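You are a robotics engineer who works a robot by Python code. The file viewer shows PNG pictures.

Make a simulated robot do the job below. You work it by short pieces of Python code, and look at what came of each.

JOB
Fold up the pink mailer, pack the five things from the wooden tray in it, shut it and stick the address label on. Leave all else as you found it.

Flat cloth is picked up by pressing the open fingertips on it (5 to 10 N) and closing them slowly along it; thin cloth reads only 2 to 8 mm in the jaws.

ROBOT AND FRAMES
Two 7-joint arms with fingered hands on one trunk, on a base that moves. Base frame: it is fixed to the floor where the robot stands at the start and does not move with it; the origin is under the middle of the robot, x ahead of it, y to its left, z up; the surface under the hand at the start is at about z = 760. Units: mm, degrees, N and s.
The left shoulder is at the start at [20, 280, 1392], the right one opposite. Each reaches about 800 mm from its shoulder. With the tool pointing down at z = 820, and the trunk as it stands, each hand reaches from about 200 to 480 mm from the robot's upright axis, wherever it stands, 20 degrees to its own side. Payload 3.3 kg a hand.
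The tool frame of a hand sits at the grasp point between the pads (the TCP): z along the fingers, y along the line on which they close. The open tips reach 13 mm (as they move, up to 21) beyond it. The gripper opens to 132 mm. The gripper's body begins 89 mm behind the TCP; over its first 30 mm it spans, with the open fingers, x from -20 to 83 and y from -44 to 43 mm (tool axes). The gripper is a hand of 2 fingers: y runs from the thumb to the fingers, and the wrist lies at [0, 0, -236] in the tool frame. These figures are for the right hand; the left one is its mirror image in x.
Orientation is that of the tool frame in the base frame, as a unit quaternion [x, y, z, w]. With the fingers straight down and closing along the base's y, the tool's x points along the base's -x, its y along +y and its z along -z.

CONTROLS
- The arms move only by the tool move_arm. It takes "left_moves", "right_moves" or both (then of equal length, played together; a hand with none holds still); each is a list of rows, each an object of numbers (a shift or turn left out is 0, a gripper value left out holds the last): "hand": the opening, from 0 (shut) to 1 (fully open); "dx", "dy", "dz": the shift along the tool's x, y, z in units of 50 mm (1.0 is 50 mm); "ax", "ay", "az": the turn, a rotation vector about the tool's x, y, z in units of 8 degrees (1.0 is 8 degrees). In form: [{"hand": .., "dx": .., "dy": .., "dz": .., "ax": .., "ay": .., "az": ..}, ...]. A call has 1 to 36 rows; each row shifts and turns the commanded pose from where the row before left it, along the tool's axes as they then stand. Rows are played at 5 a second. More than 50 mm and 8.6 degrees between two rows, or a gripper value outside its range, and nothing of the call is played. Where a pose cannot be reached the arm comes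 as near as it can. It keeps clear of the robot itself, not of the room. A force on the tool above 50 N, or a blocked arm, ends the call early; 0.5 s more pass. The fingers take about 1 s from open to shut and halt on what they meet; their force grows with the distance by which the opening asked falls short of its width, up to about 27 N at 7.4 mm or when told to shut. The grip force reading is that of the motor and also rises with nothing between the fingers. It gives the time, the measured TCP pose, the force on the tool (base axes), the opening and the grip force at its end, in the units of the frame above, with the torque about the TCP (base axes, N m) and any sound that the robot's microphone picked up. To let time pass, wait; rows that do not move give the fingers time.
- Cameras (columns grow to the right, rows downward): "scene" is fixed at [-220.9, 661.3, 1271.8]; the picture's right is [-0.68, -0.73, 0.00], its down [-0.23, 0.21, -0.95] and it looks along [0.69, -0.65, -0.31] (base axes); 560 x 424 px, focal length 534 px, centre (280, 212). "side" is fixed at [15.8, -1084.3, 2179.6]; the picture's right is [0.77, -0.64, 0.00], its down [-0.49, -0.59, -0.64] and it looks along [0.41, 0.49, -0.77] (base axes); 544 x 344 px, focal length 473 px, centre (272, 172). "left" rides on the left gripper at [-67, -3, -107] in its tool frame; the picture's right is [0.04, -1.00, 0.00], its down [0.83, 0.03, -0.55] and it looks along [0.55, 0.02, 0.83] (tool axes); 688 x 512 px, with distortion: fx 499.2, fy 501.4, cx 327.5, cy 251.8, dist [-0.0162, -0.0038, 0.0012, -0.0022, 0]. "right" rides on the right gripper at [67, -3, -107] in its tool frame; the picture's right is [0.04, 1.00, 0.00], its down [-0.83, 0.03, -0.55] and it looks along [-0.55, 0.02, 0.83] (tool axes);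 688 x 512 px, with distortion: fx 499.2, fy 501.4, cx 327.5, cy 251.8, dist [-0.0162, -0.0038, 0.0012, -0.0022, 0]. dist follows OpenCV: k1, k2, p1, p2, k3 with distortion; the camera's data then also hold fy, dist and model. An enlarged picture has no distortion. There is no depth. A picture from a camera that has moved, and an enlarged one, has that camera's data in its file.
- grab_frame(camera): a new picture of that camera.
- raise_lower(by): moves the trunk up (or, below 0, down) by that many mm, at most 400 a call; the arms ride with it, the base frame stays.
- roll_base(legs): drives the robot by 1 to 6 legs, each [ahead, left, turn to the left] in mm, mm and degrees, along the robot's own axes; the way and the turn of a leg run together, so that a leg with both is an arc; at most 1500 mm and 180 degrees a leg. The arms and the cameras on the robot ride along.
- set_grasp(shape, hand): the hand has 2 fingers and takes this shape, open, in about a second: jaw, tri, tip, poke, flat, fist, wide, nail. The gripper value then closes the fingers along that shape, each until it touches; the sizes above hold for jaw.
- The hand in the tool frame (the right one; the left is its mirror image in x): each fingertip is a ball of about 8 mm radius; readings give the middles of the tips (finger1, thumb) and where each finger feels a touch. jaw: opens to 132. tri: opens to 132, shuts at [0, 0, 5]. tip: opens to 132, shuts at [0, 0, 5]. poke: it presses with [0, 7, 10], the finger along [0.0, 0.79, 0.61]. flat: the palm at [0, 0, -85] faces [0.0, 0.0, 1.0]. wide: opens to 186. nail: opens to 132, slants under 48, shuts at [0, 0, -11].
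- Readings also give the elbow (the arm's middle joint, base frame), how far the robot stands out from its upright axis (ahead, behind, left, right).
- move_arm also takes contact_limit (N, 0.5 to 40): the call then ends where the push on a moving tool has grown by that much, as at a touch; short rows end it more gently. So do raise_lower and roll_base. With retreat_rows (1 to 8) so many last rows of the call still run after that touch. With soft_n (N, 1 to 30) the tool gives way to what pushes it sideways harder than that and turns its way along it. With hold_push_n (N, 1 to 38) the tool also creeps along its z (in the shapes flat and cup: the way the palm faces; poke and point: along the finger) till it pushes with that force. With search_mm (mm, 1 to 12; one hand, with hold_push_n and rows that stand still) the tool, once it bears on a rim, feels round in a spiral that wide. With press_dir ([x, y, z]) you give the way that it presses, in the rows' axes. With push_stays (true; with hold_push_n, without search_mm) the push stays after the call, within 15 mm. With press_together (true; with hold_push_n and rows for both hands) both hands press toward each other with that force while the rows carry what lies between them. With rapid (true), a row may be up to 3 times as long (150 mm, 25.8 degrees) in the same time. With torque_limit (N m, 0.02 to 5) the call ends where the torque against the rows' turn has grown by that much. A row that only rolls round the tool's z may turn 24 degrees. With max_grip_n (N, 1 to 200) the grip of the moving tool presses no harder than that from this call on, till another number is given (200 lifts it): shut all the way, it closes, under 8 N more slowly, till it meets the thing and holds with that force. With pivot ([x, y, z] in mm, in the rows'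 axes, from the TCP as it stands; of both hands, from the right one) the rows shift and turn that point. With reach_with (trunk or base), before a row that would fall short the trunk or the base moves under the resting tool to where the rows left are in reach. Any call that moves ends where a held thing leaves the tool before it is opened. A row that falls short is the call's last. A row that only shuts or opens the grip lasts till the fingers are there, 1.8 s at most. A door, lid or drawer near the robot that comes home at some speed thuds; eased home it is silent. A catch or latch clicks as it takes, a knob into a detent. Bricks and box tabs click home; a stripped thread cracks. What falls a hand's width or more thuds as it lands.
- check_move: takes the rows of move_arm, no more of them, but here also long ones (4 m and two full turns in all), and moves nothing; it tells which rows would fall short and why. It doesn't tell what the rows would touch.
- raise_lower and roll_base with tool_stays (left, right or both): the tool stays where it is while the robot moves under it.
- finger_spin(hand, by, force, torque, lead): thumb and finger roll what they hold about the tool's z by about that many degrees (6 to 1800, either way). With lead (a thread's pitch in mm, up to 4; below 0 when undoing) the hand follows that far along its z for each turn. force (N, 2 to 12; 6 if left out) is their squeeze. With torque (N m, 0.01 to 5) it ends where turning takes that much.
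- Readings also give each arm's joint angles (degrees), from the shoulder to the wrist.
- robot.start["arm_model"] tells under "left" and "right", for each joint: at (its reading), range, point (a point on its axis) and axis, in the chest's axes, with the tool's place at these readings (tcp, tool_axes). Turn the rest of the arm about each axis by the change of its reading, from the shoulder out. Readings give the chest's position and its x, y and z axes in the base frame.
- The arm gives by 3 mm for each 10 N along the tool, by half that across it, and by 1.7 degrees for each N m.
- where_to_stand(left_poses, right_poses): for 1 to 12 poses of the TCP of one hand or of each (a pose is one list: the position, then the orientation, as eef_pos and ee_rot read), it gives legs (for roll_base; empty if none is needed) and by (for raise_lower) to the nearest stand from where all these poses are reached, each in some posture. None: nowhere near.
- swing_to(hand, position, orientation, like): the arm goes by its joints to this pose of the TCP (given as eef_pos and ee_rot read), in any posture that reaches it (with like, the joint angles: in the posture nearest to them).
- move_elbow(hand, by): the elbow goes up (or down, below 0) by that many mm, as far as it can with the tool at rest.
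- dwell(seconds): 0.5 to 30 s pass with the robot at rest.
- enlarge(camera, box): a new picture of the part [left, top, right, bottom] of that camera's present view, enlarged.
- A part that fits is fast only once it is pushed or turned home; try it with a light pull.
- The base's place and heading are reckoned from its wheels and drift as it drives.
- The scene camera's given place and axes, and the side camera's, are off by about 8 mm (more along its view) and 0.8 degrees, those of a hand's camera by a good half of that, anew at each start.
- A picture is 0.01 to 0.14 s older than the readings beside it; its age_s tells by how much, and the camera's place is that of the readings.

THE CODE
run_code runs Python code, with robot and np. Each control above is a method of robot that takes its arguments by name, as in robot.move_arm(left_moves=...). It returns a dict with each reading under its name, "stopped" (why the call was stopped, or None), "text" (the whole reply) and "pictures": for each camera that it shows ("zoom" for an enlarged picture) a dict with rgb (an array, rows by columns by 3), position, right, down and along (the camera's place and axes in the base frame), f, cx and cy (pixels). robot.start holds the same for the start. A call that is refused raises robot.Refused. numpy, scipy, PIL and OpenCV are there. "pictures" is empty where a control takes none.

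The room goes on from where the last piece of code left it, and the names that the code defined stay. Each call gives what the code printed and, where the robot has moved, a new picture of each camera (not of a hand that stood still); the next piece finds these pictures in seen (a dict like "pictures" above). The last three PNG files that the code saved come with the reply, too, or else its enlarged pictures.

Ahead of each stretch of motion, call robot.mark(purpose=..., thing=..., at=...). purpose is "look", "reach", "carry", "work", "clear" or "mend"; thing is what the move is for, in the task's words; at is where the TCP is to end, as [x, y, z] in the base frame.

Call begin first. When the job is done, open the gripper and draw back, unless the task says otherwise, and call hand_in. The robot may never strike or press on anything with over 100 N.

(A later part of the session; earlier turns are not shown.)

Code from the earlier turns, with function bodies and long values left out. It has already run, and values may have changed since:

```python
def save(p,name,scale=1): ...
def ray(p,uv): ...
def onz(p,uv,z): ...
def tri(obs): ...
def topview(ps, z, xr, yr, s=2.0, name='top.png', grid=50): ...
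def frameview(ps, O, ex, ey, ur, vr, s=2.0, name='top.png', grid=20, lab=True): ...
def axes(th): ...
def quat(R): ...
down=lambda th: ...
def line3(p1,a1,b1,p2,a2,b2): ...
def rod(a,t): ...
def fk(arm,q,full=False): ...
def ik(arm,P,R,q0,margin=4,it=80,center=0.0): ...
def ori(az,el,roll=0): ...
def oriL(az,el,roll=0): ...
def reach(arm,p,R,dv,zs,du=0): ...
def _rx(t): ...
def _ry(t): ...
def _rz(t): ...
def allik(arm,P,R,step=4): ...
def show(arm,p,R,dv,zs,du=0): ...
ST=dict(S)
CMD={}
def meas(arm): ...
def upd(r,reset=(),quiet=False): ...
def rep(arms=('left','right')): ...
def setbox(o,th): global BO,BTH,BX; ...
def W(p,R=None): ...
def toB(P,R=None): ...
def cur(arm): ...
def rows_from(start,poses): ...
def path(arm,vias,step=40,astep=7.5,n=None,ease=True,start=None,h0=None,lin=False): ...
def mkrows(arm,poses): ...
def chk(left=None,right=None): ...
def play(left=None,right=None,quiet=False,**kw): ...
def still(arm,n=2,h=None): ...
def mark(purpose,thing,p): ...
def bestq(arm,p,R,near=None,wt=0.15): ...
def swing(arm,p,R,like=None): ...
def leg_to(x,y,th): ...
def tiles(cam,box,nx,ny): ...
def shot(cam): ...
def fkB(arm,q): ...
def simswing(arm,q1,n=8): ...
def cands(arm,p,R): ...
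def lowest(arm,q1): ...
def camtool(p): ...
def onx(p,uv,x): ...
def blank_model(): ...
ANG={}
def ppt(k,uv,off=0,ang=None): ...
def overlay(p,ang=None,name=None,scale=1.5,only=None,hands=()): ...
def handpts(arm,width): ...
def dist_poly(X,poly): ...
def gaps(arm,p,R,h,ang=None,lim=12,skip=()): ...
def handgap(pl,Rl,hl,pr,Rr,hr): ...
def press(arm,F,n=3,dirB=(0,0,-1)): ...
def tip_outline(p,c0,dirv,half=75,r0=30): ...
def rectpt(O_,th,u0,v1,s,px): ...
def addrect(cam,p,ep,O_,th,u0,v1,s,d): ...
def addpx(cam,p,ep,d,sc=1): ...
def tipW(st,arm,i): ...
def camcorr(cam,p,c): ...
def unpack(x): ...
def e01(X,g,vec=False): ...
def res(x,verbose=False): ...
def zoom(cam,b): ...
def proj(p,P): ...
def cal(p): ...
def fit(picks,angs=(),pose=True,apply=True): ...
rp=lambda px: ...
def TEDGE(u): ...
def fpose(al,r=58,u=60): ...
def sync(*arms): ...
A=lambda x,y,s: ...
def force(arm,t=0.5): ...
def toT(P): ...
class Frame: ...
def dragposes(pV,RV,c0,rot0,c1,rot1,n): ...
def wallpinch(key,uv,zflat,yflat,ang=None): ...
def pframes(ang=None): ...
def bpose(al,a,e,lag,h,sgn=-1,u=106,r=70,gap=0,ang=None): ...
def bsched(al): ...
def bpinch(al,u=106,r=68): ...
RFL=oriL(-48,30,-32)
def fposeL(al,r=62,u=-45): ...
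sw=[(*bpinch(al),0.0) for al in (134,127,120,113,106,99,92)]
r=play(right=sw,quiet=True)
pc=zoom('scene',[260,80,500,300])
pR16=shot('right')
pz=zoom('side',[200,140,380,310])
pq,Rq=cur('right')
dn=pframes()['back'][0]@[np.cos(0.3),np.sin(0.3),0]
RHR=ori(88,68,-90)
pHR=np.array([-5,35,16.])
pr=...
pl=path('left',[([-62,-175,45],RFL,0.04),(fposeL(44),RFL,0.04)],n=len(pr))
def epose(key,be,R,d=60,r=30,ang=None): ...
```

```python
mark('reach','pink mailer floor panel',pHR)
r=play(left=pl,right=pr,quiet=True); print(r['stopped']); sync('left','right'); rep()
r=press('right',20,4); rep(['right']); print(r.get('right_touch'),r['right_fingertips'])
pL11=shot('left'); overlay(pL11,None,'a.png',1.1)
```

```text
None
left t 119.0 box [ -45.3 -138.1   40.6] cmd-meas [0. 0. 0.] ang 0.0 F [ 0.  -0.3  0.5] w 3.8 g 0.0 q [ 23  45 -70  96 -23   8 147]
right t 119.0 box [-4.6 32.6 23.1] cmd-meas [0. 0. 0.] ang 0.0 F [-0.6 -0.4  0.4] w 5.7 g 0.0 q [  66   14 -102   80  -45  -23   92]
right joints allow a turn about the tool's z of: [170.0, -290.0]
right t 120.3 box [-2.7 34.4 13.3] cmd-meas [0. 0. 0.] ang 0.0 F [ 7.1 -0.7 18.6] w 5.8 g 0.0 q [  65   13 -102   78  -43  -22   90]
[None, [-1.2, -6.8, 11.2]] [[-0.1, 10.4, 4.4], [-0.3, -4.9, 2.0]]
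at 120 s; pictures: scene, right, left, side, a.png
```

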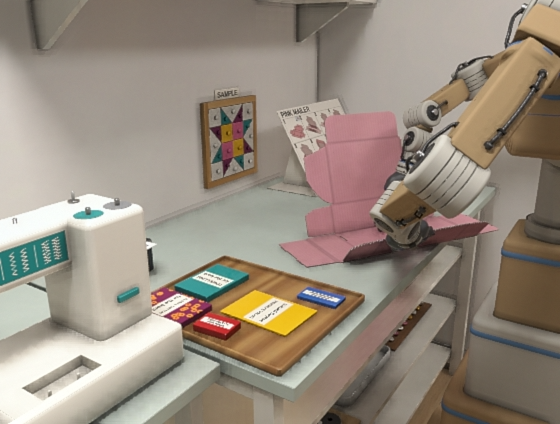

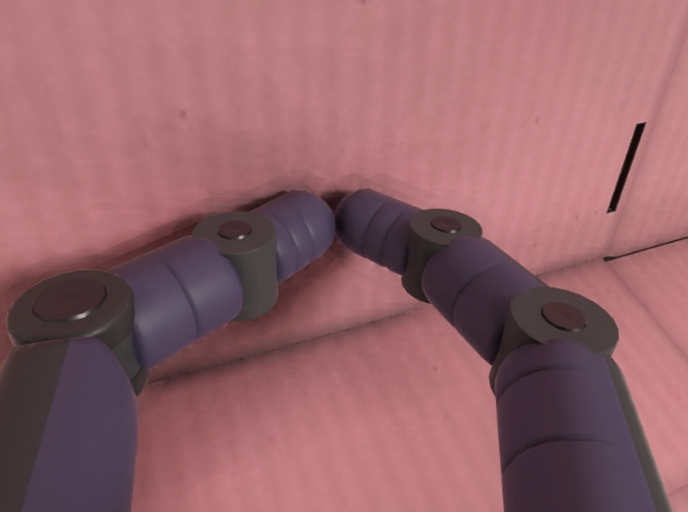

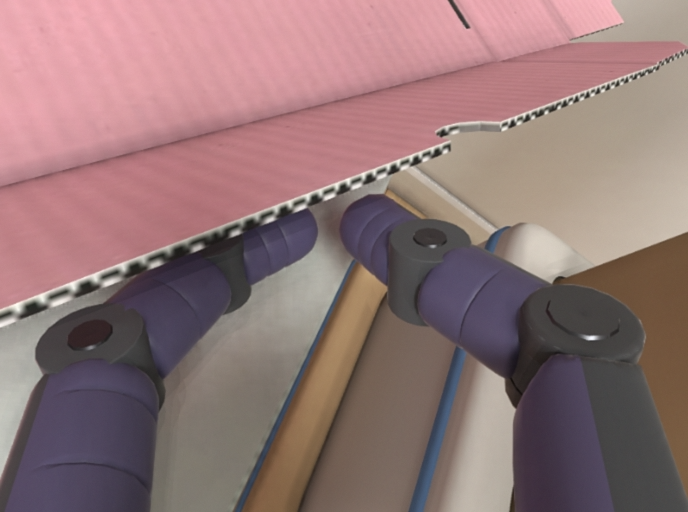

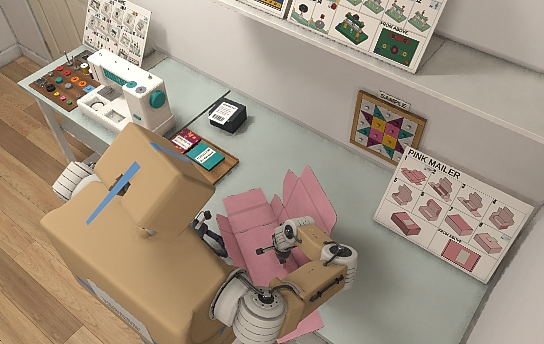

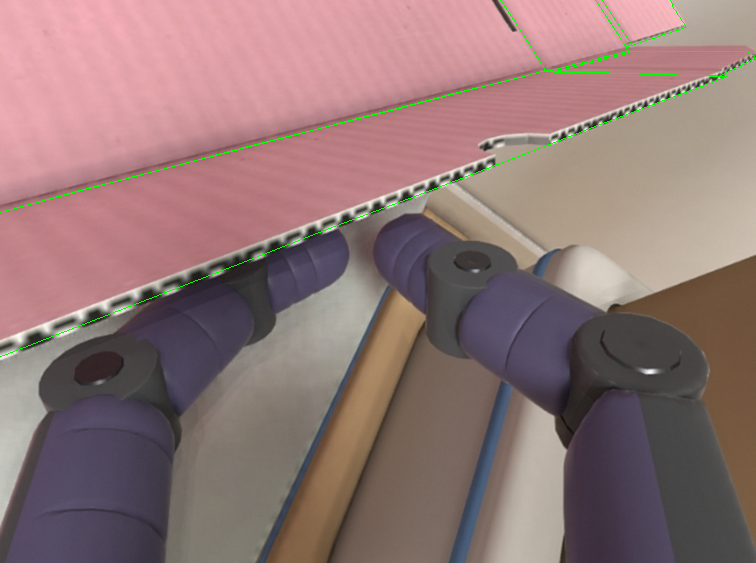

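```python
arc=[(fposeL(a),RFL,0.04) for a in (52,60,68,76,84,92,100,108,115,122,128,133,137)]
mark('work','pink mailer front wall',arc[-1][0])
r=play(left=arc[:9],quiet=True); print(r['stopped']); rep(['left'])
r=play(left=arc[9:],contact_limit=6,quiet=True); print(r['stopped']); rep(); print(force('left',2.5))
pL12=shot('left'); overlay(pL12,{'front':135},'a.png',1.1); pc=zoom('scene',[272,175,392,268]); overlay(pc,{'front':135},'b.png',1.5)
```

```text
None
left t 122.6 box [-43.6 -70.3  64.1] cmd-meas [-0.4  1.4  0. ] ang 0.1 F [ 0.9 -4.2 -0.1] w 3.9 g 0.0 q [ 31  36 -68  90 -30   6 152]
stopped in row 4 (left hand): the force on the tool changed by as much as was asked; the commanded pose now lies on the row's line, as far along as the tool got
left t 124.4 box [-42.5 -51.2  53.8] cmd-meas [0. 0. 0.] ang 0.0 F [ 0.4 -5.2  1.6] w 5.1 g 0.1 q [ 33  32 -68  84 -30   8 151]
right t 124.4 box [-5.8 33.7 16.4] cmd-meas [ 3.1  0.7 -3.1] ang 0.1 F [ 1.   0.1 20. ] w 5.7 g 0.0 q [  65   13 -102   78  -43  -22   90]
[ 0.55 -5.08  2.93]
at 127 s; pictures: scene, right, left, side, a.png, b.png
```

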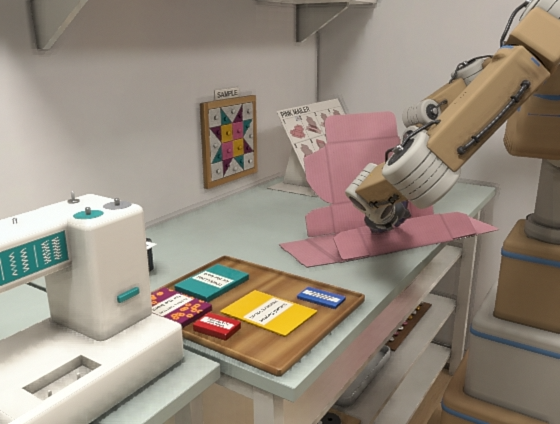

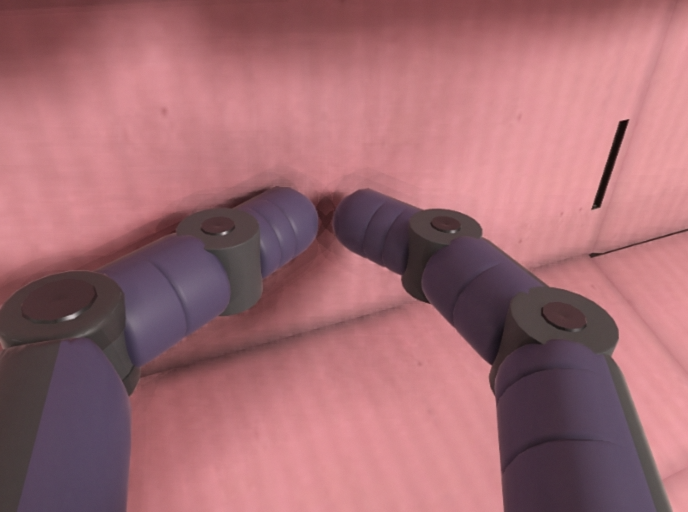

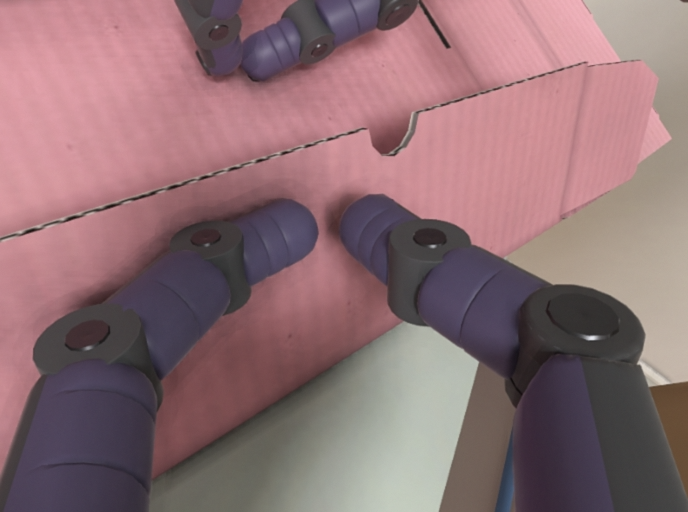

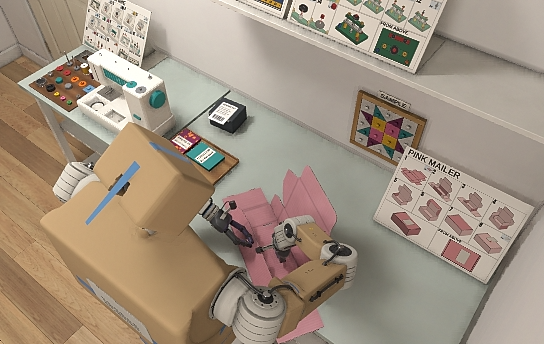

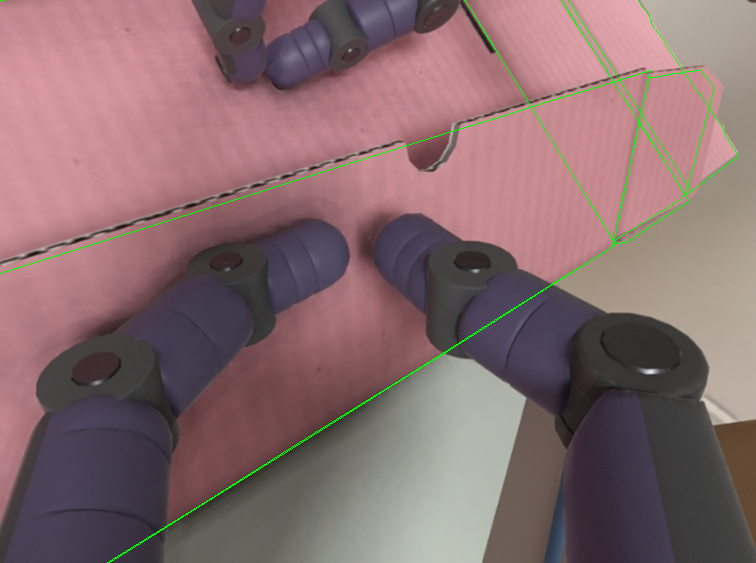

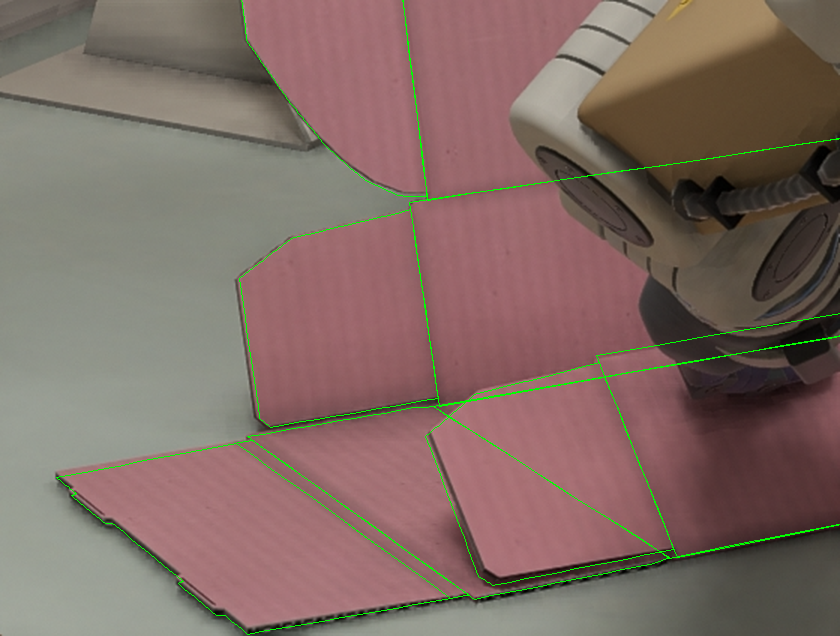

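```python
ang0={'front':74,'back':71}
for az,el,pp in((-55,55,(-15,12)),(-60,52,(-15,8)),(-50,58,(-15,15))):
    R=oriL(az,el); p=np.array([*pp,14.]); print(az,el,gaps('left',p,R,0.25,ang0,lim=25),gaps('left',p,R,0.25,{'front':92,'back':92},lim=15),bestq('left',p,R))
for key,Rs in(('beR',[ori(106,30,-72),ori(112,28,-70)]),('feR',[ori(74,30,-108),ori(68,28,-110)])):
  for R in Rs:
    for be in(-8,0,30,60,90,132):
        ang={**ang0,key:max(be,0)}; p=epose(key,be,R,ang=ang0,d=62,r=30); print(key,be,p.round(0),gaps('right',p,R,0,ang,lim=7),bestq('right',p,R)[1])
    print()
```

```text
-55 55 {'base': (1.6, 'f2.5'), 'table': (3.6, 'f2.5')} {'base': (1.6, 'f2.5'), 'table': (3.6, 'f2.5')} (array([ 57.,   7., -91.,  58., -42.,   0., 132.]), 30, array([-208., -265.,  348.]))
-60 52 {'base': (1.8, 'f2.5'), 'table': (3.8, 'f2.5')} {'base': (1.8, 'f2.5'), 'table': (3.8, 'f2.5')} (array([ 60.,   7., -99.,  56., -36.,  11., 132.]), 30, array([-211., -259.,  358.]))
-50 58 {'base': (1.5, 'f2.5'), 'table': (3.5, 'f2.5')} {'base': (1.5, 'f2.5'), 'table': (3.5, 'f2.5')} (array([ 58.,   7., -93.,  61., -41.,  -5., 140.]), 30, array([-207., -261.,  352.]))
beR -8 [190. 109.  24.] {'beR': (5.6, 'f1.4'), 'table': (1.0, 't0.5')} 66
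beR 0 [192. 101.  27.] {'beR': (-2.9, 'f1.4'), 'table': (3.7, 't0.5')} 67
beR 30 [188.  71.  37.] {'beR': (-3.1, 'f2.5')} 62
beR 60 [169.  46.  46.] {'beR': (-4.5, 'f2.5')} 55
beR 90 [139.  34.  50.] {'beR': (-4.6, 'f2.5')} 53
beR 132 [95. 43. 47.] {'beR': (-2.8, 'f2.5')} 58

beR -8 [190. 110.  24.] {'table': (-0.7, 't0.5')} 57
beR 0 [192. 102.  27.] {'beR': (-1.4, 'f1.5'), 'table': (2.1, 't0.5')} 60
beR 30 [188.  71.  37.] {'beR': (-3.2, 'f2.5')} 62
beR 60 [169.  46.  46.] {'beR': (-4.5, 'f2.5')} 62
beR 90 [139.  34.  50.] {'beR': (-4.6, 'f2.5')} 59
beR 132 [95. 43. 47.] {'beR': (-2.7, 'f2.5')} 65

feR -8 [ 190. -108.   25.] {} 35
feR 0 [ 192. -100.   28.] {'feR': (-1.2, 'f1.5')} 35
feR 30 [188. -69.  37.] {'feR': (-2.8, 'f2.5')} 33
feR 60 [169. -44.  44.] {'feR': (-4.3, 'f2.5')} 32
feR 90 [139. -31.  47.] {'feR': (-4.6, 'f2.5')} 33
feR 132 [ 95. -40.  45.] {'feR': (-3.0, 'f2.5')} 36

feR -8 [ 190. -108.   25.] {} 38
feR 0 [ 192. -100.   28.] {'feR': (-0.7, 'f2.5')} 37
feR 30 [188. -69.  37.] {'feR': (-2.9, 'f2.5')} 35
feR 60 [169. -44.  44.] {'feR': (-4.3, 'f2.5')} 34
feR 90 [139. -32.  47.] {'feR': (-4.6, 'f2.5')} 35
feR 132 [ 95. -41.  45.] {'feR': (-2.9, 'f2.5')} 38
at 127 s; pictures: none, as the robot has not moved
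```

```python
ANG.update(front=74,back=70.2)
mark('work','pink mailer front wall',fposeL(66))
r=play(left=[(fposeL(a),RFL,0.04) for a in (125,112,99,87,76,66)],quiet=True); sync('left'); rep(['left'])
pL13=shot('left'); overlay(pL13,None,'a.png',1.1)
RH4=oriL(-55,55); pH4=np.array([-18,8,14.])
REb=ori(108,38,-64); REf=ori(72,38,-116)
def epose(key,be,R,d=62,r=24,wall=None,off=-11):
    s=1 if key[-1]=='R' else -1; f=1 if key[0]=='b' else -1
    ang={key:be}
    if wall is not None: ang['back' if f>0 else 'front']=wall
    return ppt(key,(s*(125.7+d),f*(81.3+r)),off,ang)-R@[0,0,5.]
sync('right')
pr=path('right',[([20,36,50],None,0.04),([150,48,75],ori(95,50,-80),0.02),([236,78,55],REb,0.02),([228,116,32],REb,0.02),(epose('beR',-8,REb),REb,0.02)],step=36)
pl=path('left',[([-48,-128,95],None,0.1),([-40,-75,125],oriL(-52,45,-12),0.25),([-22,-5,60],RH4,0.25),(pH4+[0,0,7],RH4,0.25)],n=len(pr))
print([gaps('right',*x,lim=5) for x in pr]); print([gaps('left',*x,lim=5) for x in pl]); print(min(handgap(*a,*b) for a,b in zip(pl,pr))); chk(left=pl,right=pr)
```

```text
left t 128.7 box [ -44.3 -120.    54.8] cmd-meas [0. 0. 0.] ang 0.0 F [ 0.   0.2 -0.2] w 4.6 g 0.1 q [ 25  43 -67  96 -27   6 149]
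[{}, {}, {}, {}, {}, {}, {}, {}, {}, {}, {}, {'table': (0.9, 't1.5')}]
[{}, {}, {}, {}, {}, {}, {}, {}, {}, {}, {}, {}]
(110.2, 't2.5', 'cam')
left_moves 12 every row is in reach
left fingertips at the last pose, as now bent (base frame): [[544.0, -427.0, 783.0], [523.0, -433.0, 783.0]]
right_moves 12 every row is in reach
right fingertips at the last pose, as now bent (base frame): [[565.0, -648.0, 776.0], [556.0, -659.0, 763.0]]
at 129 s; pictures: scene, left, side, a.png
```

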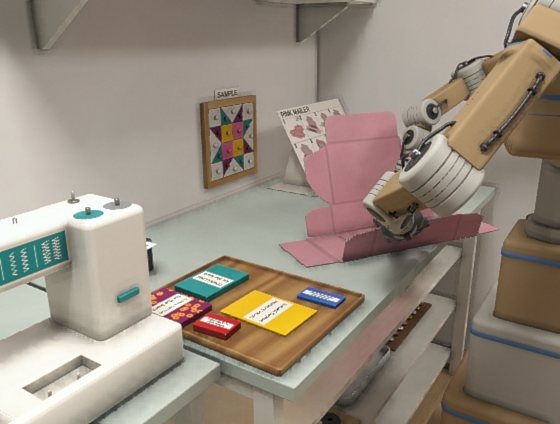

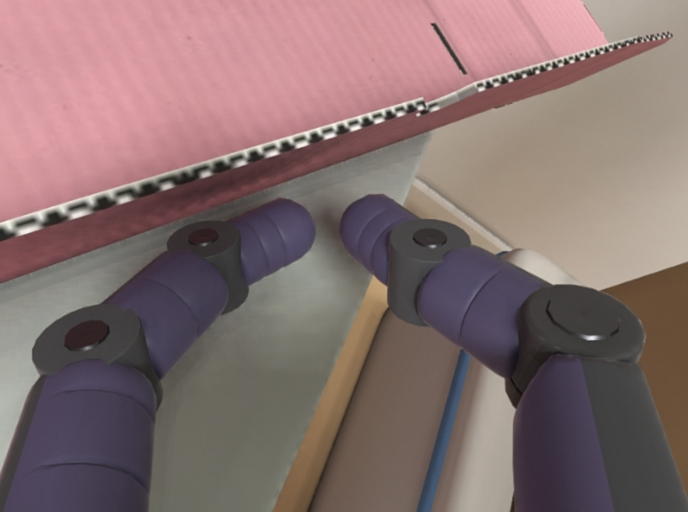

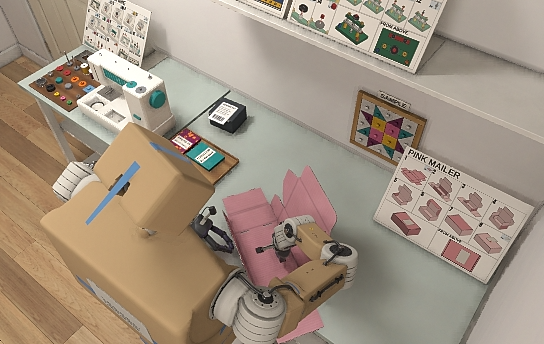

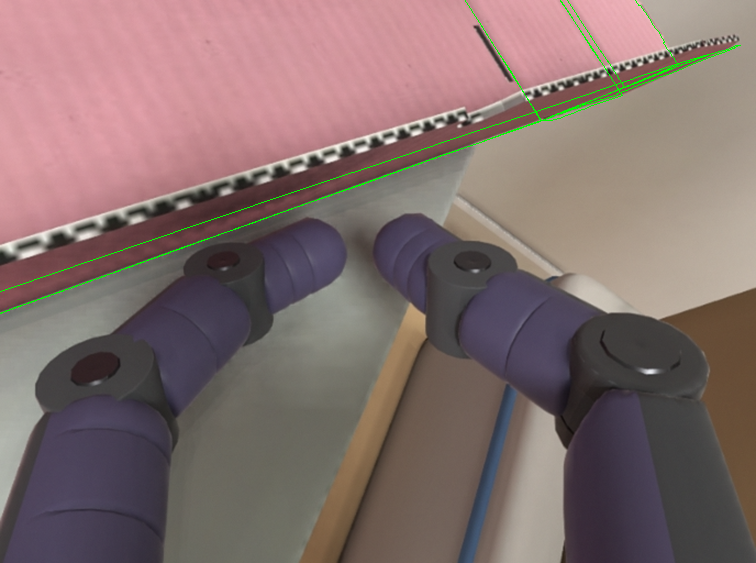

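```python
fit([(pL13,(670,34),'feR',(202,-141.9),0),(pL13,(424,101),'front',(-10.5,-159.8),0)],['front'],pose=False)
pE0=epose('beR',-8,REb)+[0,1,6]
pr=path('right',[([20,36,50],None,0.04),([150,48,75],ori(95,50,-80),0.02),([238,78,55],REb,0.02),([230,118,34],REb,0.02),(pE0,REb,0.02)],step=32)
pl=path('left',[([-48,-128,95],None,0.1),([-40,-75,125],oriL(-52,45,-12),0.25),([-22,-5,60],RH4,0.25),(pH4+[0,0,7],RH4,0.25)],n=len(pr))
print([gaps('right',*x,lim=5) for x in pr])
mark('reach','pink mailer ears',pE0)
r=play(left=pl,right=pr,quiet=True); print(r['stopped']); sync('left','right')
r=press('left',20,4); rep()
pR17=shot('right'); overlay(pR17,None,'a.png',1.1)
```

```text
shift [ 0. -0.  0.] {'front': 77.7} res [2.8 0.5]
[{}, {}, {}, {}, {}, {}, {}, {}, {}, {}, {}, {}, {}]
None
left joints allow a turn about the tool's z of: [340.0, -100.0]
left t 133.9 box [-19.2  11.7  14.4] cmd-meas [0. 0. 0.] ang 0.0 F [-2.7 -2.6 19.7] w 36.3 g 6.2 q [ 53   8 -82  59 -46  -4 126]
right t 133.9 box [193.1 111.8  16.2] cmd-meas [-0.1  0.2 -1.2] ang 0.2 F [-0.5  0.3  4.3] w 2.1 g 0.1 q [  50   54 -103   76   -8   31   65]
at 134 s; pictures: scene, right, left, side, a.png
```

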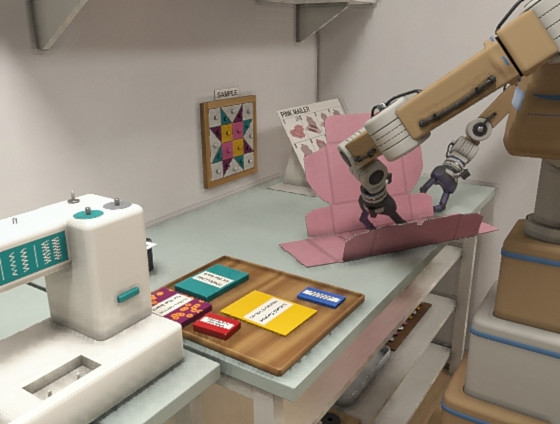

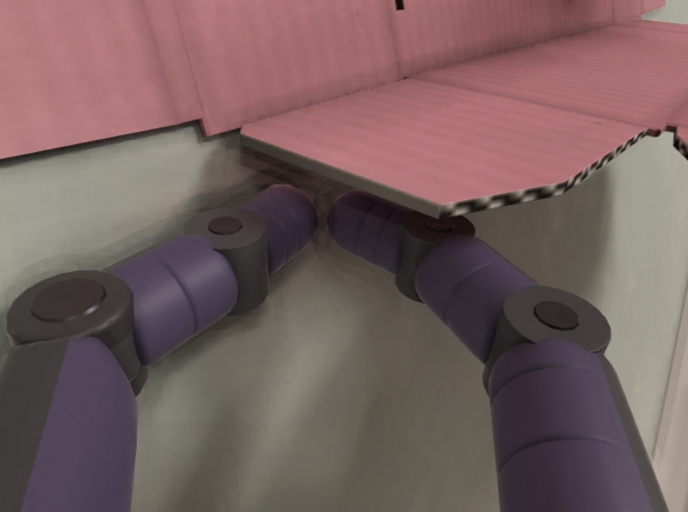

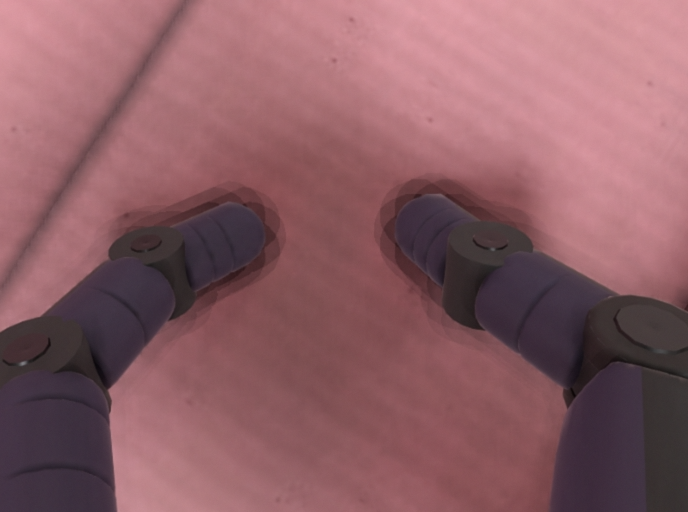

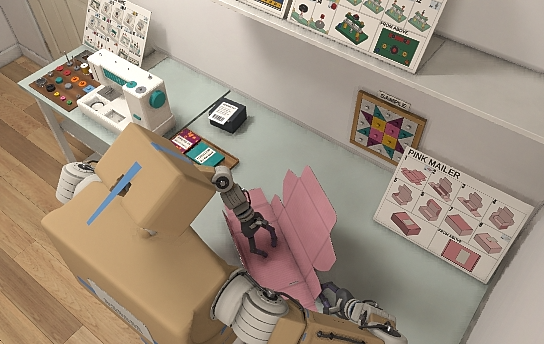

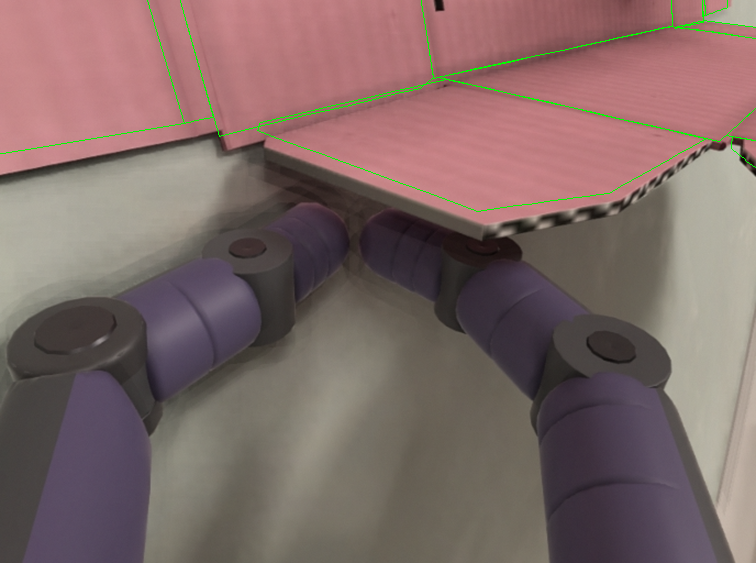

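```python
def syncF(*arms):
    for a in arms:
        P,R=meas(a); F=np.array(ST[a+'_contact_force'],float); 
        if np.linalg.norm(F)<1.5: F=F*0
        CMD[a]=(P-R@((R.T@F)*[0.15,0.15,0.3]),R)
fit([(pR17,(205,135),'sideR',(207.3,83.1)),(pR17,(441,204),'beR',(202.4,141.9)),(pR17,(400,8),'base',(121.9,60)),(pR17,(668,127),'back',(121,159.8))],['back'])
syncF('right')
sw=[(epose('beR',be,REb,wall=wl,r=rr),REb,0.02) for be,wl,rr in((-4,71,30),(4,74,28),(12,78,26),(22,80,25),(34,80,24),(47,80,24),(60,80,24),(73,78,24),(86,76,24),(98,74,24),(110,73,24),(121,72,24),(131,71,24))]
print([gaps('right',*x,lim=5,skip=('beR',)) for x in sw])
mark('work','pink mailer ears',sw[-1][0])
r=play(right=sw,contact_limit=9,quiet=True); print(r['stopped']); rep(); print(force('right',1.5))
pR18=shot('right'); overlay(pR18,{'beR':130},'a.png',1.1)
```

```text
shift [0.2 1.6 0.4] {'back': 70.7} res [0.4 0.6 0.5 1.5]
[{}, {}, {}, {}, {}, {}, {}, {}, {}, {}, {}, {}, {}]
stopped in row 2 (left hand): the held thing left the tool; the commanded pose is now the measured one
left t 134.8 box [-19.5   9.8  12.8] cmd-meas [0.2 0.5 1.6] ang 0.2 F [-3.9 -1.5 23.1] w 30.4 g 0.0 q [ 53   8 -82  59 -46  -4 126]
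right t 134.8 box [192.9 109.   18.1] cmd-meas [0. 0. 0.] ang 0.0 F [-0.7  0.2 -0.9] w 3.5 g 0.0 q [  50   54 -103   77   -9   31   65]
[-0.09  0.04 -0.16]
at 136 s; pictures: scene, left, side, a.png
```

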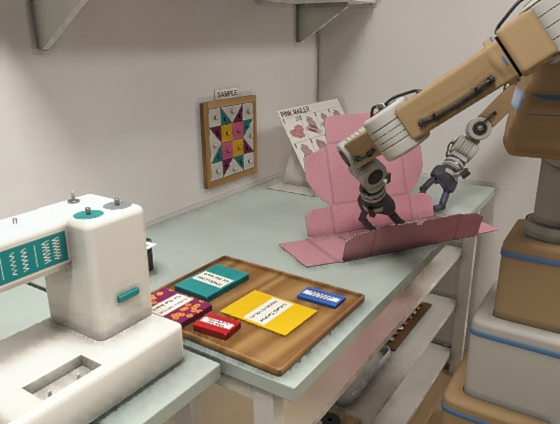

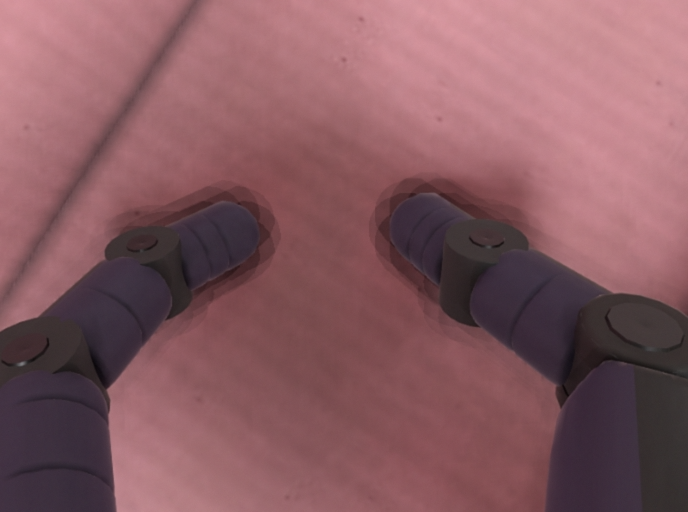

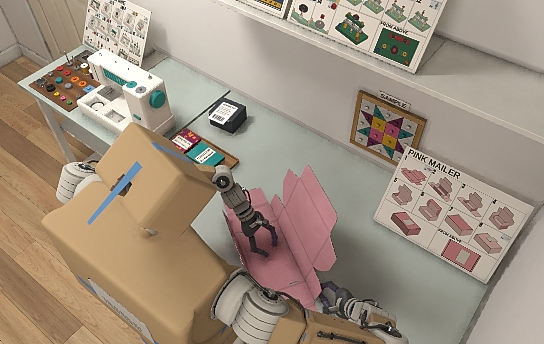

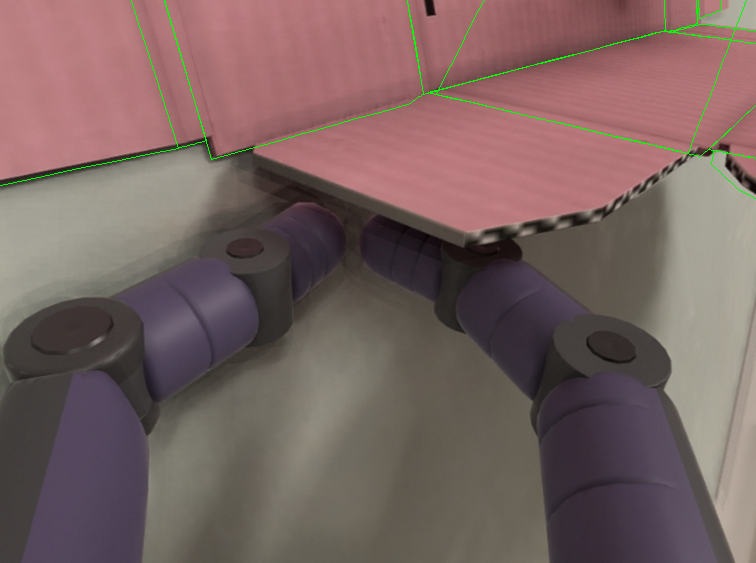

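```python
print([x[0].round(0) for x in sw])
r=play(right=sw,contact_limit=9,quiet=True); print(r['stopped']); rep(); print(force('right',1.5))
pR18=shot('right'); overlay(pR18,{'beR':130},'a.png',1.1)
```

```text
[array([191., 107.,  25.]), array([192.,  97.,  27.]), array([192.,  86.,  28.]), array([191.,  74.,  29.]), array([187.,  62.,  30.]), array([180.,  49.,  32.]), array([170.,  39.,  34.]), array([158.,  33.,  37.]), array([145.,  29.,  40.]), array([132.,  29.,  42.]), array([119.,  30.,  43.]), array([107.,  34.,  43.]), array([97., 39., 42.])]
None
left t 144.0 box [-17.8  10.3  14.3] cmd-meas [-1.6 -0.1  0.1] ang 0.1 F [-1.2 -1.7 20.2] w 32.8 g 0.1 q [ 53   8 -82  59 -46  -4 126]
right t 144.0 box [96.6 36.5 42.6] cmd-meas [ 0.5  2.8 -0.2] ang 0.3 F [ 0.2 -1.   0.7] w 2.7 g 0.1 q [  51   48 -100   93  -10    8   71]
[ 0.34 -0.23  0.51]
at 146 s; pictures: scene, right, side, a.png
```

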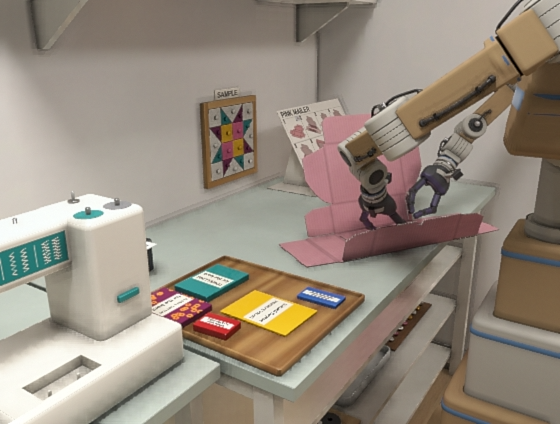

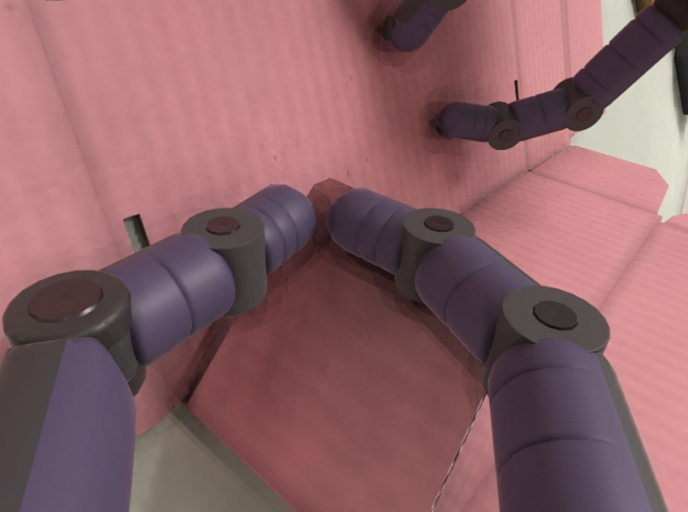

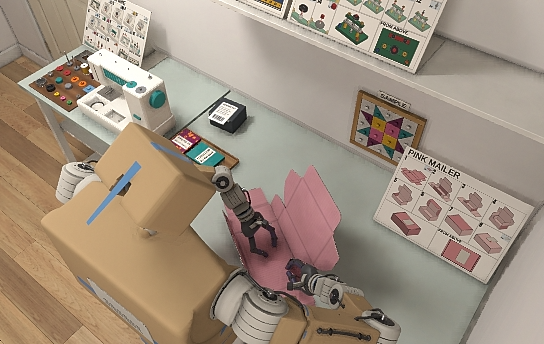

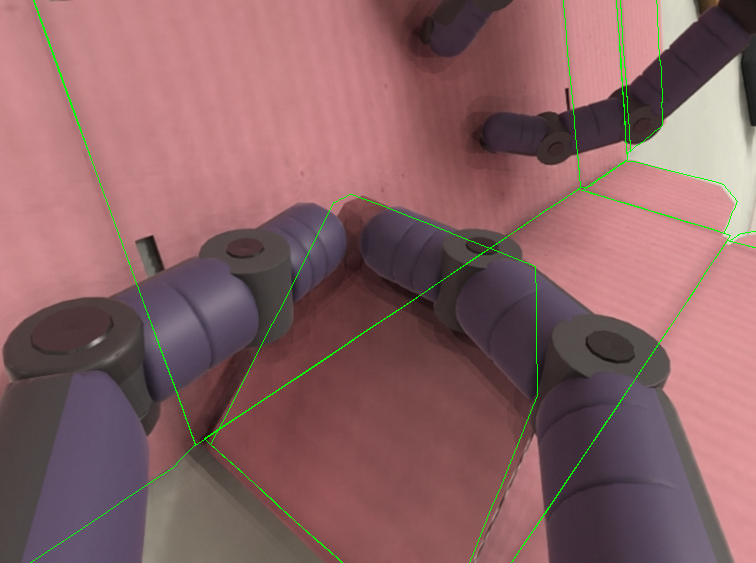

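```python
sync('right'); ANG['beR']=70
pF0=epose('feR',-8,REf,r=30)
pr=path('right',[(epose('beR',105,REb),None,0.02),(epose('beR',70,REb),None,0.02),([205,0,45],ori(92,38,-88),0.02),([238,-70,40],REf,0.02),([230,-112,32],REf,0.02),(pF0,REf,0.02)],step=32)
print([gaps('right',*x,lim=5) for x in pr]); chk(right=pr)
mark('reach','pink mailer ears',pF0)
r=play(right=pr,quiet=True); print(r['stopped']); sync('right'); rep(['right'])
pR19=shot('right'); overlay(pR19,None,'a.png',1.1); pz=zoom('side',[230,200,350,310]); overlay(pz,None,'b.png',1.8)
```

```text
[{'beR': (-9.7, 't1.4')}, {'beR': (-8.8, 't2.5')}, {'beR': (2.1, 'f2.5')}, {}, {}, {}, {}, {}, {}, {}, {}, {}]
right_moves 12 every row is in reach
right fingertips at the last pose, as now bent (base frame): [[360.0, -578.0, 794.0], [361.0, -591.0, 780.0]]
None
right t 148.4 box [ 189.7 -109.4   26.5] cmd-meas [0. 0. 0.] ang 0.0 F [ 0.2 -1.2  0.1] w 3.1 g 0.1 q [   8   45 -110  116   58  -22  -10]
at 148 s; pictures: scene, right, side, a.png, b.png
```

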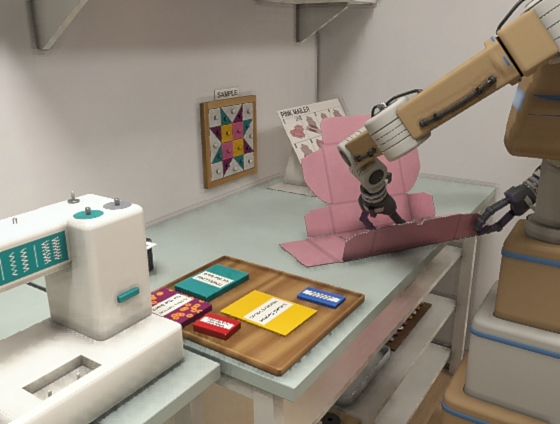

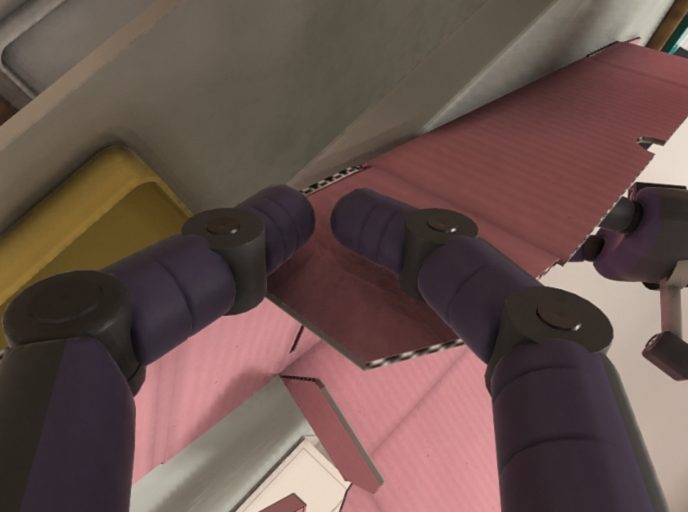

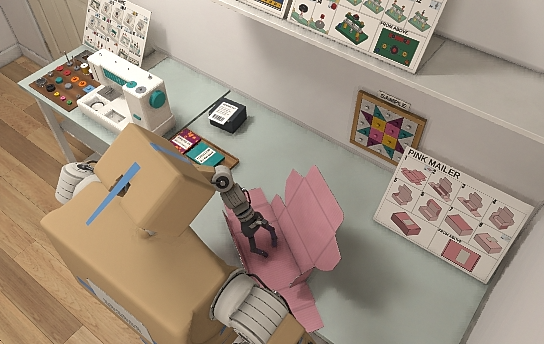

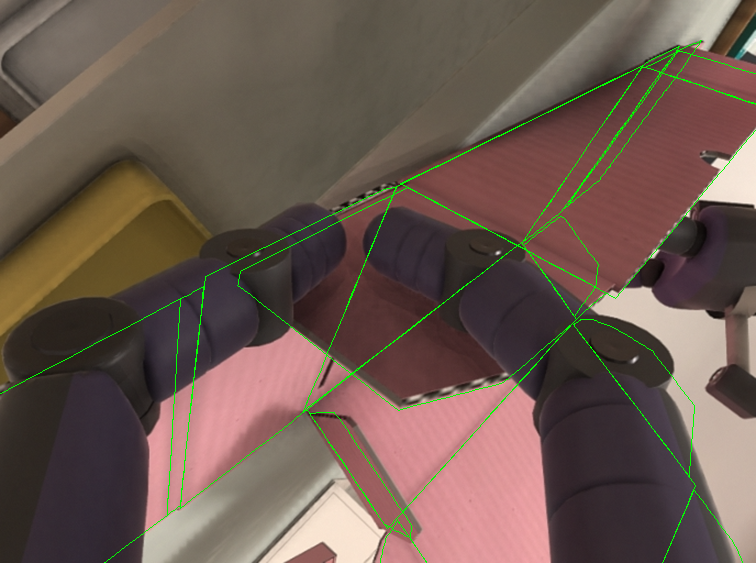

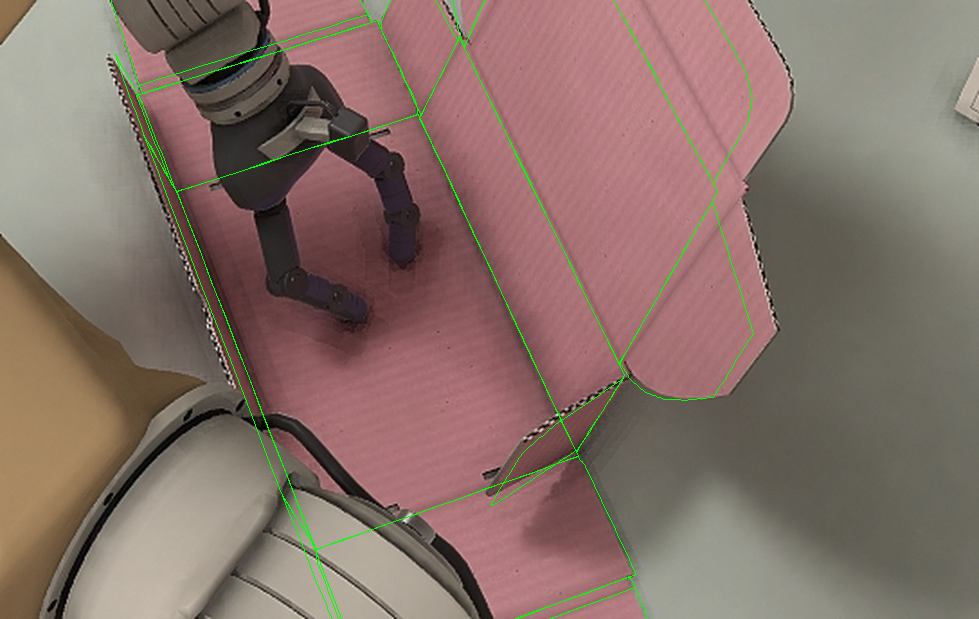

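```python
sw=[(epose('feR',be,REf,wall=wl,r=rr),REf,0.02) for be,wl,rr in((-2,78,29),(6,80,27),(14,84,26),(24,84,25),(36,83,24),(48,83,24),(61,83,24),(74,82,24),(87,80,24),(99,79,24),(111,78,24),(122,77,24),(132,76,24))]
chk(right=sw)
mark('work','pink mailer ears',sw[-1][0])
r=play(right=sw,quiet=True); print(r['stopped']); rep(); print(force('right',1.5))
pR20=shot('right'); overlay(pR20,{'feR':130},'a.png',1.1)
```

```text
right_moves 13 every row is in reach
right fingertips at the last pose, as now bent (base frame): [[459.0, -511.0, 806.0], [459.0, -525.0, 792.0]]
None
left t 151.5 box [-18.2   8.2  15. ] cmd-meas [-1.1  2.1 -0.6] ang 0.2 F [-0.8 -2.8 20.1] w 33.0 g 0.1 q [ 53   8 -82  59 -46  -4 126]
right t 151.5 box [ 93.2 -33.6  39.9] cmd-meas [ 2.9 -2.8 -1.6] ang 0.5 F [ 0.   0.5 -0.1] w 3.1 g 0.0 q [  25   40 -103  113   37  -36    7]
[0.26 0.45 0.17]
at 153 s; pictures: scene, right, side, a.png
```

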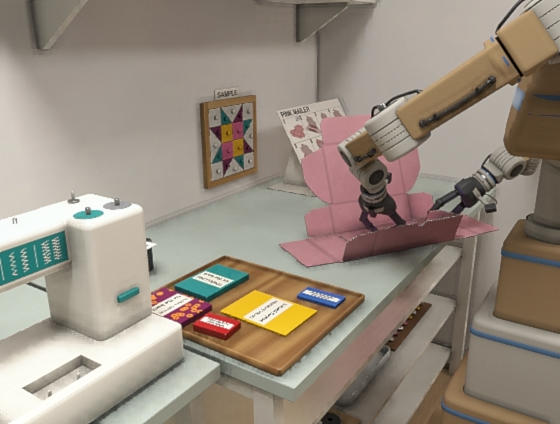

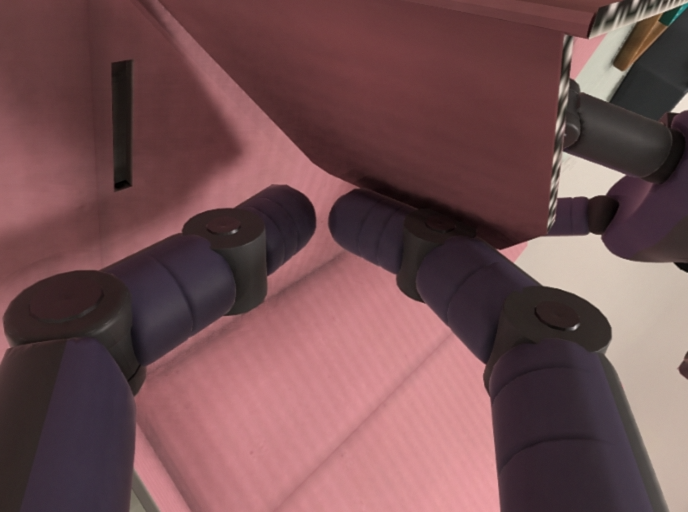

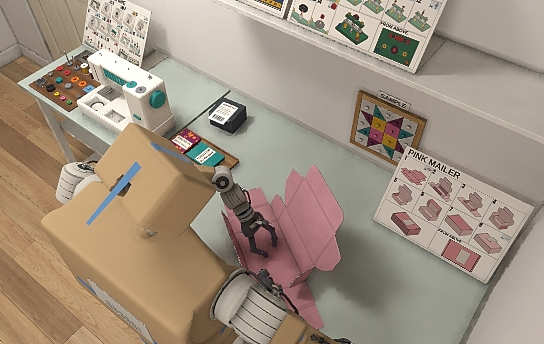

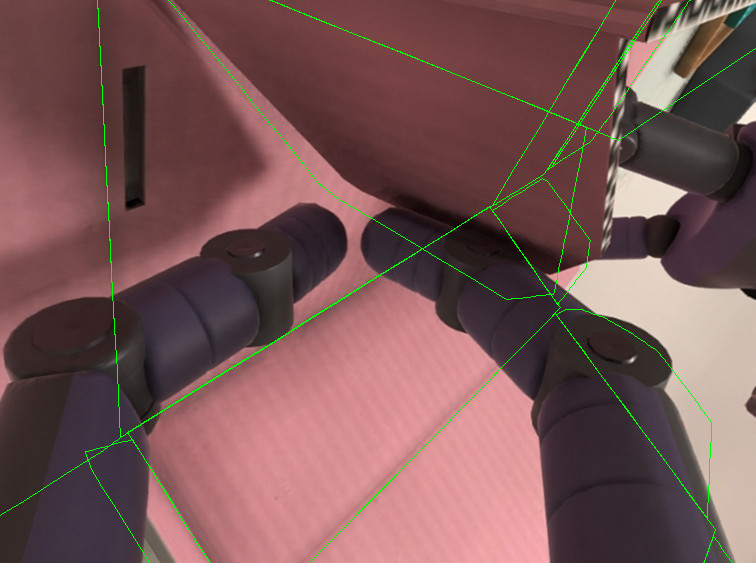

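```python
ANG.update(feR=74,beR=73,back=66,front=76,lid=2)
def sori(el,s=1): return ori(90,el,-90) if s>0 else oriL(-90,el,90)
def tipat(tip,R,h,fing):  # TCP pose that puts a fingertip (1: finger1, -1: thumb) at tip
    return np.array(tip,float)-R@[0,fing*(8.3+66*h),5.]
print(sori(0).round(1),sori(0,-1).round(1))
for el,uf,h in((5,204,0.12),(20,204,0.08),(35,203,0.06),(50,202,0.06),(65,201,0.06),(80,200,0.06),(92,199,0.06)):
    R=sori(el); p=tipat([uf,-32,8.8],R,h,1)
    for ph in range(0,120,2):
        g=gaps('right',p,R,h,{'stripR':ph},lim=30)
        if g.get('inR',(9,))[0]>0: break
    print(el,ph,p.round(0),{k:v for k,v in g.items() if v[0]<12},bestq('right',p,R))
```

```text
[[-0.  0. -1.]
 [-1.  0.  0.]
 [ 0.  1.  0.]] [[-0. -0.  1.]
 [ 1.  0.  0.]
 [-0.  1.  0.]]
5 0 [210. -32.  -7.] {'sideR': (0.7, 'f2.5'), 'stripR': (1.2, 'f2.5'), 'inR': (2.7, 'palm')} (array([ -8.,  34., -44.,  58., -15.,  60.,   4.]), 55, array([535., -99., 258.]))
20 2 [213. -32.  -2.] {'sideR': (0.7, 'f2.5'), 'stripR': (1.2, 'f2.5'), 'inR': (1.2, 't0.1')} (array([ -1.,  51., -72.,  84.,  18.,  30.,  28.]), 60, array([577., -51., 306.]))
35 18 [214. -32.   2.] {'sideR': (0.7, 'f2.5'), 'stripR': (1.6, 'f2.5'), 'inR': (1.5, 't0.1')} (array([-24.,  44., -26., 102., -23.,   3.,  12.]), 42, array([ 600., -115.,  302.]))
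50 32 [215. -32.   5.] {'sideR': (0.6, 'f2.5'), 'stripR': (2.0, 'f2.5'), 'inR': (1.4, 't0.2')} (array([-26.,  27.,  -3., 112., -51., -28.,  12.]), 32, array([ 560., -170.,  265.]))
65 46 [214. -32.   8.] {'sideR': (0.6, 'f2.5'), 'stripR': (2.2, 'f2.5'), 'inR': (0.5, 't0.2')} (array([ -9.,  37., -24., 118., -57., -47.,  40.]), 26, array([548., -89., 269.]))
80 60 [213. -32.  12.] {'sideR': (0.5, 'f2.5'), 'stripR': (2.1, 'f2.5'), 'inR': (0.6, 't0.2')} (array([  59.,   38., -106.,  117.,  -56.,  -41.,  100.]), 27, array([423.,  94., 373.]))
92 0 [211. -32.  14.] {'feR': (9.4, 'f0.5'), 'sideR': (0.5, 'f2.5'), 'stripR': (3.7, 'f2.5'), 'inR': (1.4, 't2.5')} (array([  71.,   21., -117.,  110.,  -65.,  -28.,  120.]), 19, array([330.,  99., 403.]))
at 153 s; pictures: none, as the robot has not moved
```

```python
sync('right')
R8=sori(8); pS0=tipat([206,-32,13],R8,0.15,1)
pr=path('right',[(epose('feR',105,REf),None,0.02),(epose('feR',68,REf),None,0.02),([250,-36,42],ori(84,24,-100),0.1),([318,-32,16],R8,0.17),([312,-32,-1],R8,0.17),(pS0,R8,0.15)],step=32)
print([gaps('right',*x,lim=4,skip=('feR',)) for x in pr])
brk=[]
for el in np.arange(14,81,6):
    R=sori(el); h=float(np.interp(el,[8,26],[0.13,0.06])); brk.append((tipat([np.interp(el,[8,80],[206,200]),-32,np.interp(el,[8,22],[12,8.6])],R,h,1),R,h))
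chk(right=pr); chk(right=pr+brk)
```

```text
[{}, {}, {}, {}, {}, {}, {}, {}, {}, {}, {}, {}, {}]
right_moves 13 every row is in reach
right fingertips at the last pose, as now bent (base frame): [[422.0, -630.0, 767.0], [421.0, -632.0, 748.0]]
right_moves 25 every row is in reach
right fingertips at the last pose, as now bent (base frame): [[424.0, -626.0, 771.0], [418.0, -644.0, 767.0]]
at 153 s; pictures: scene, side
```

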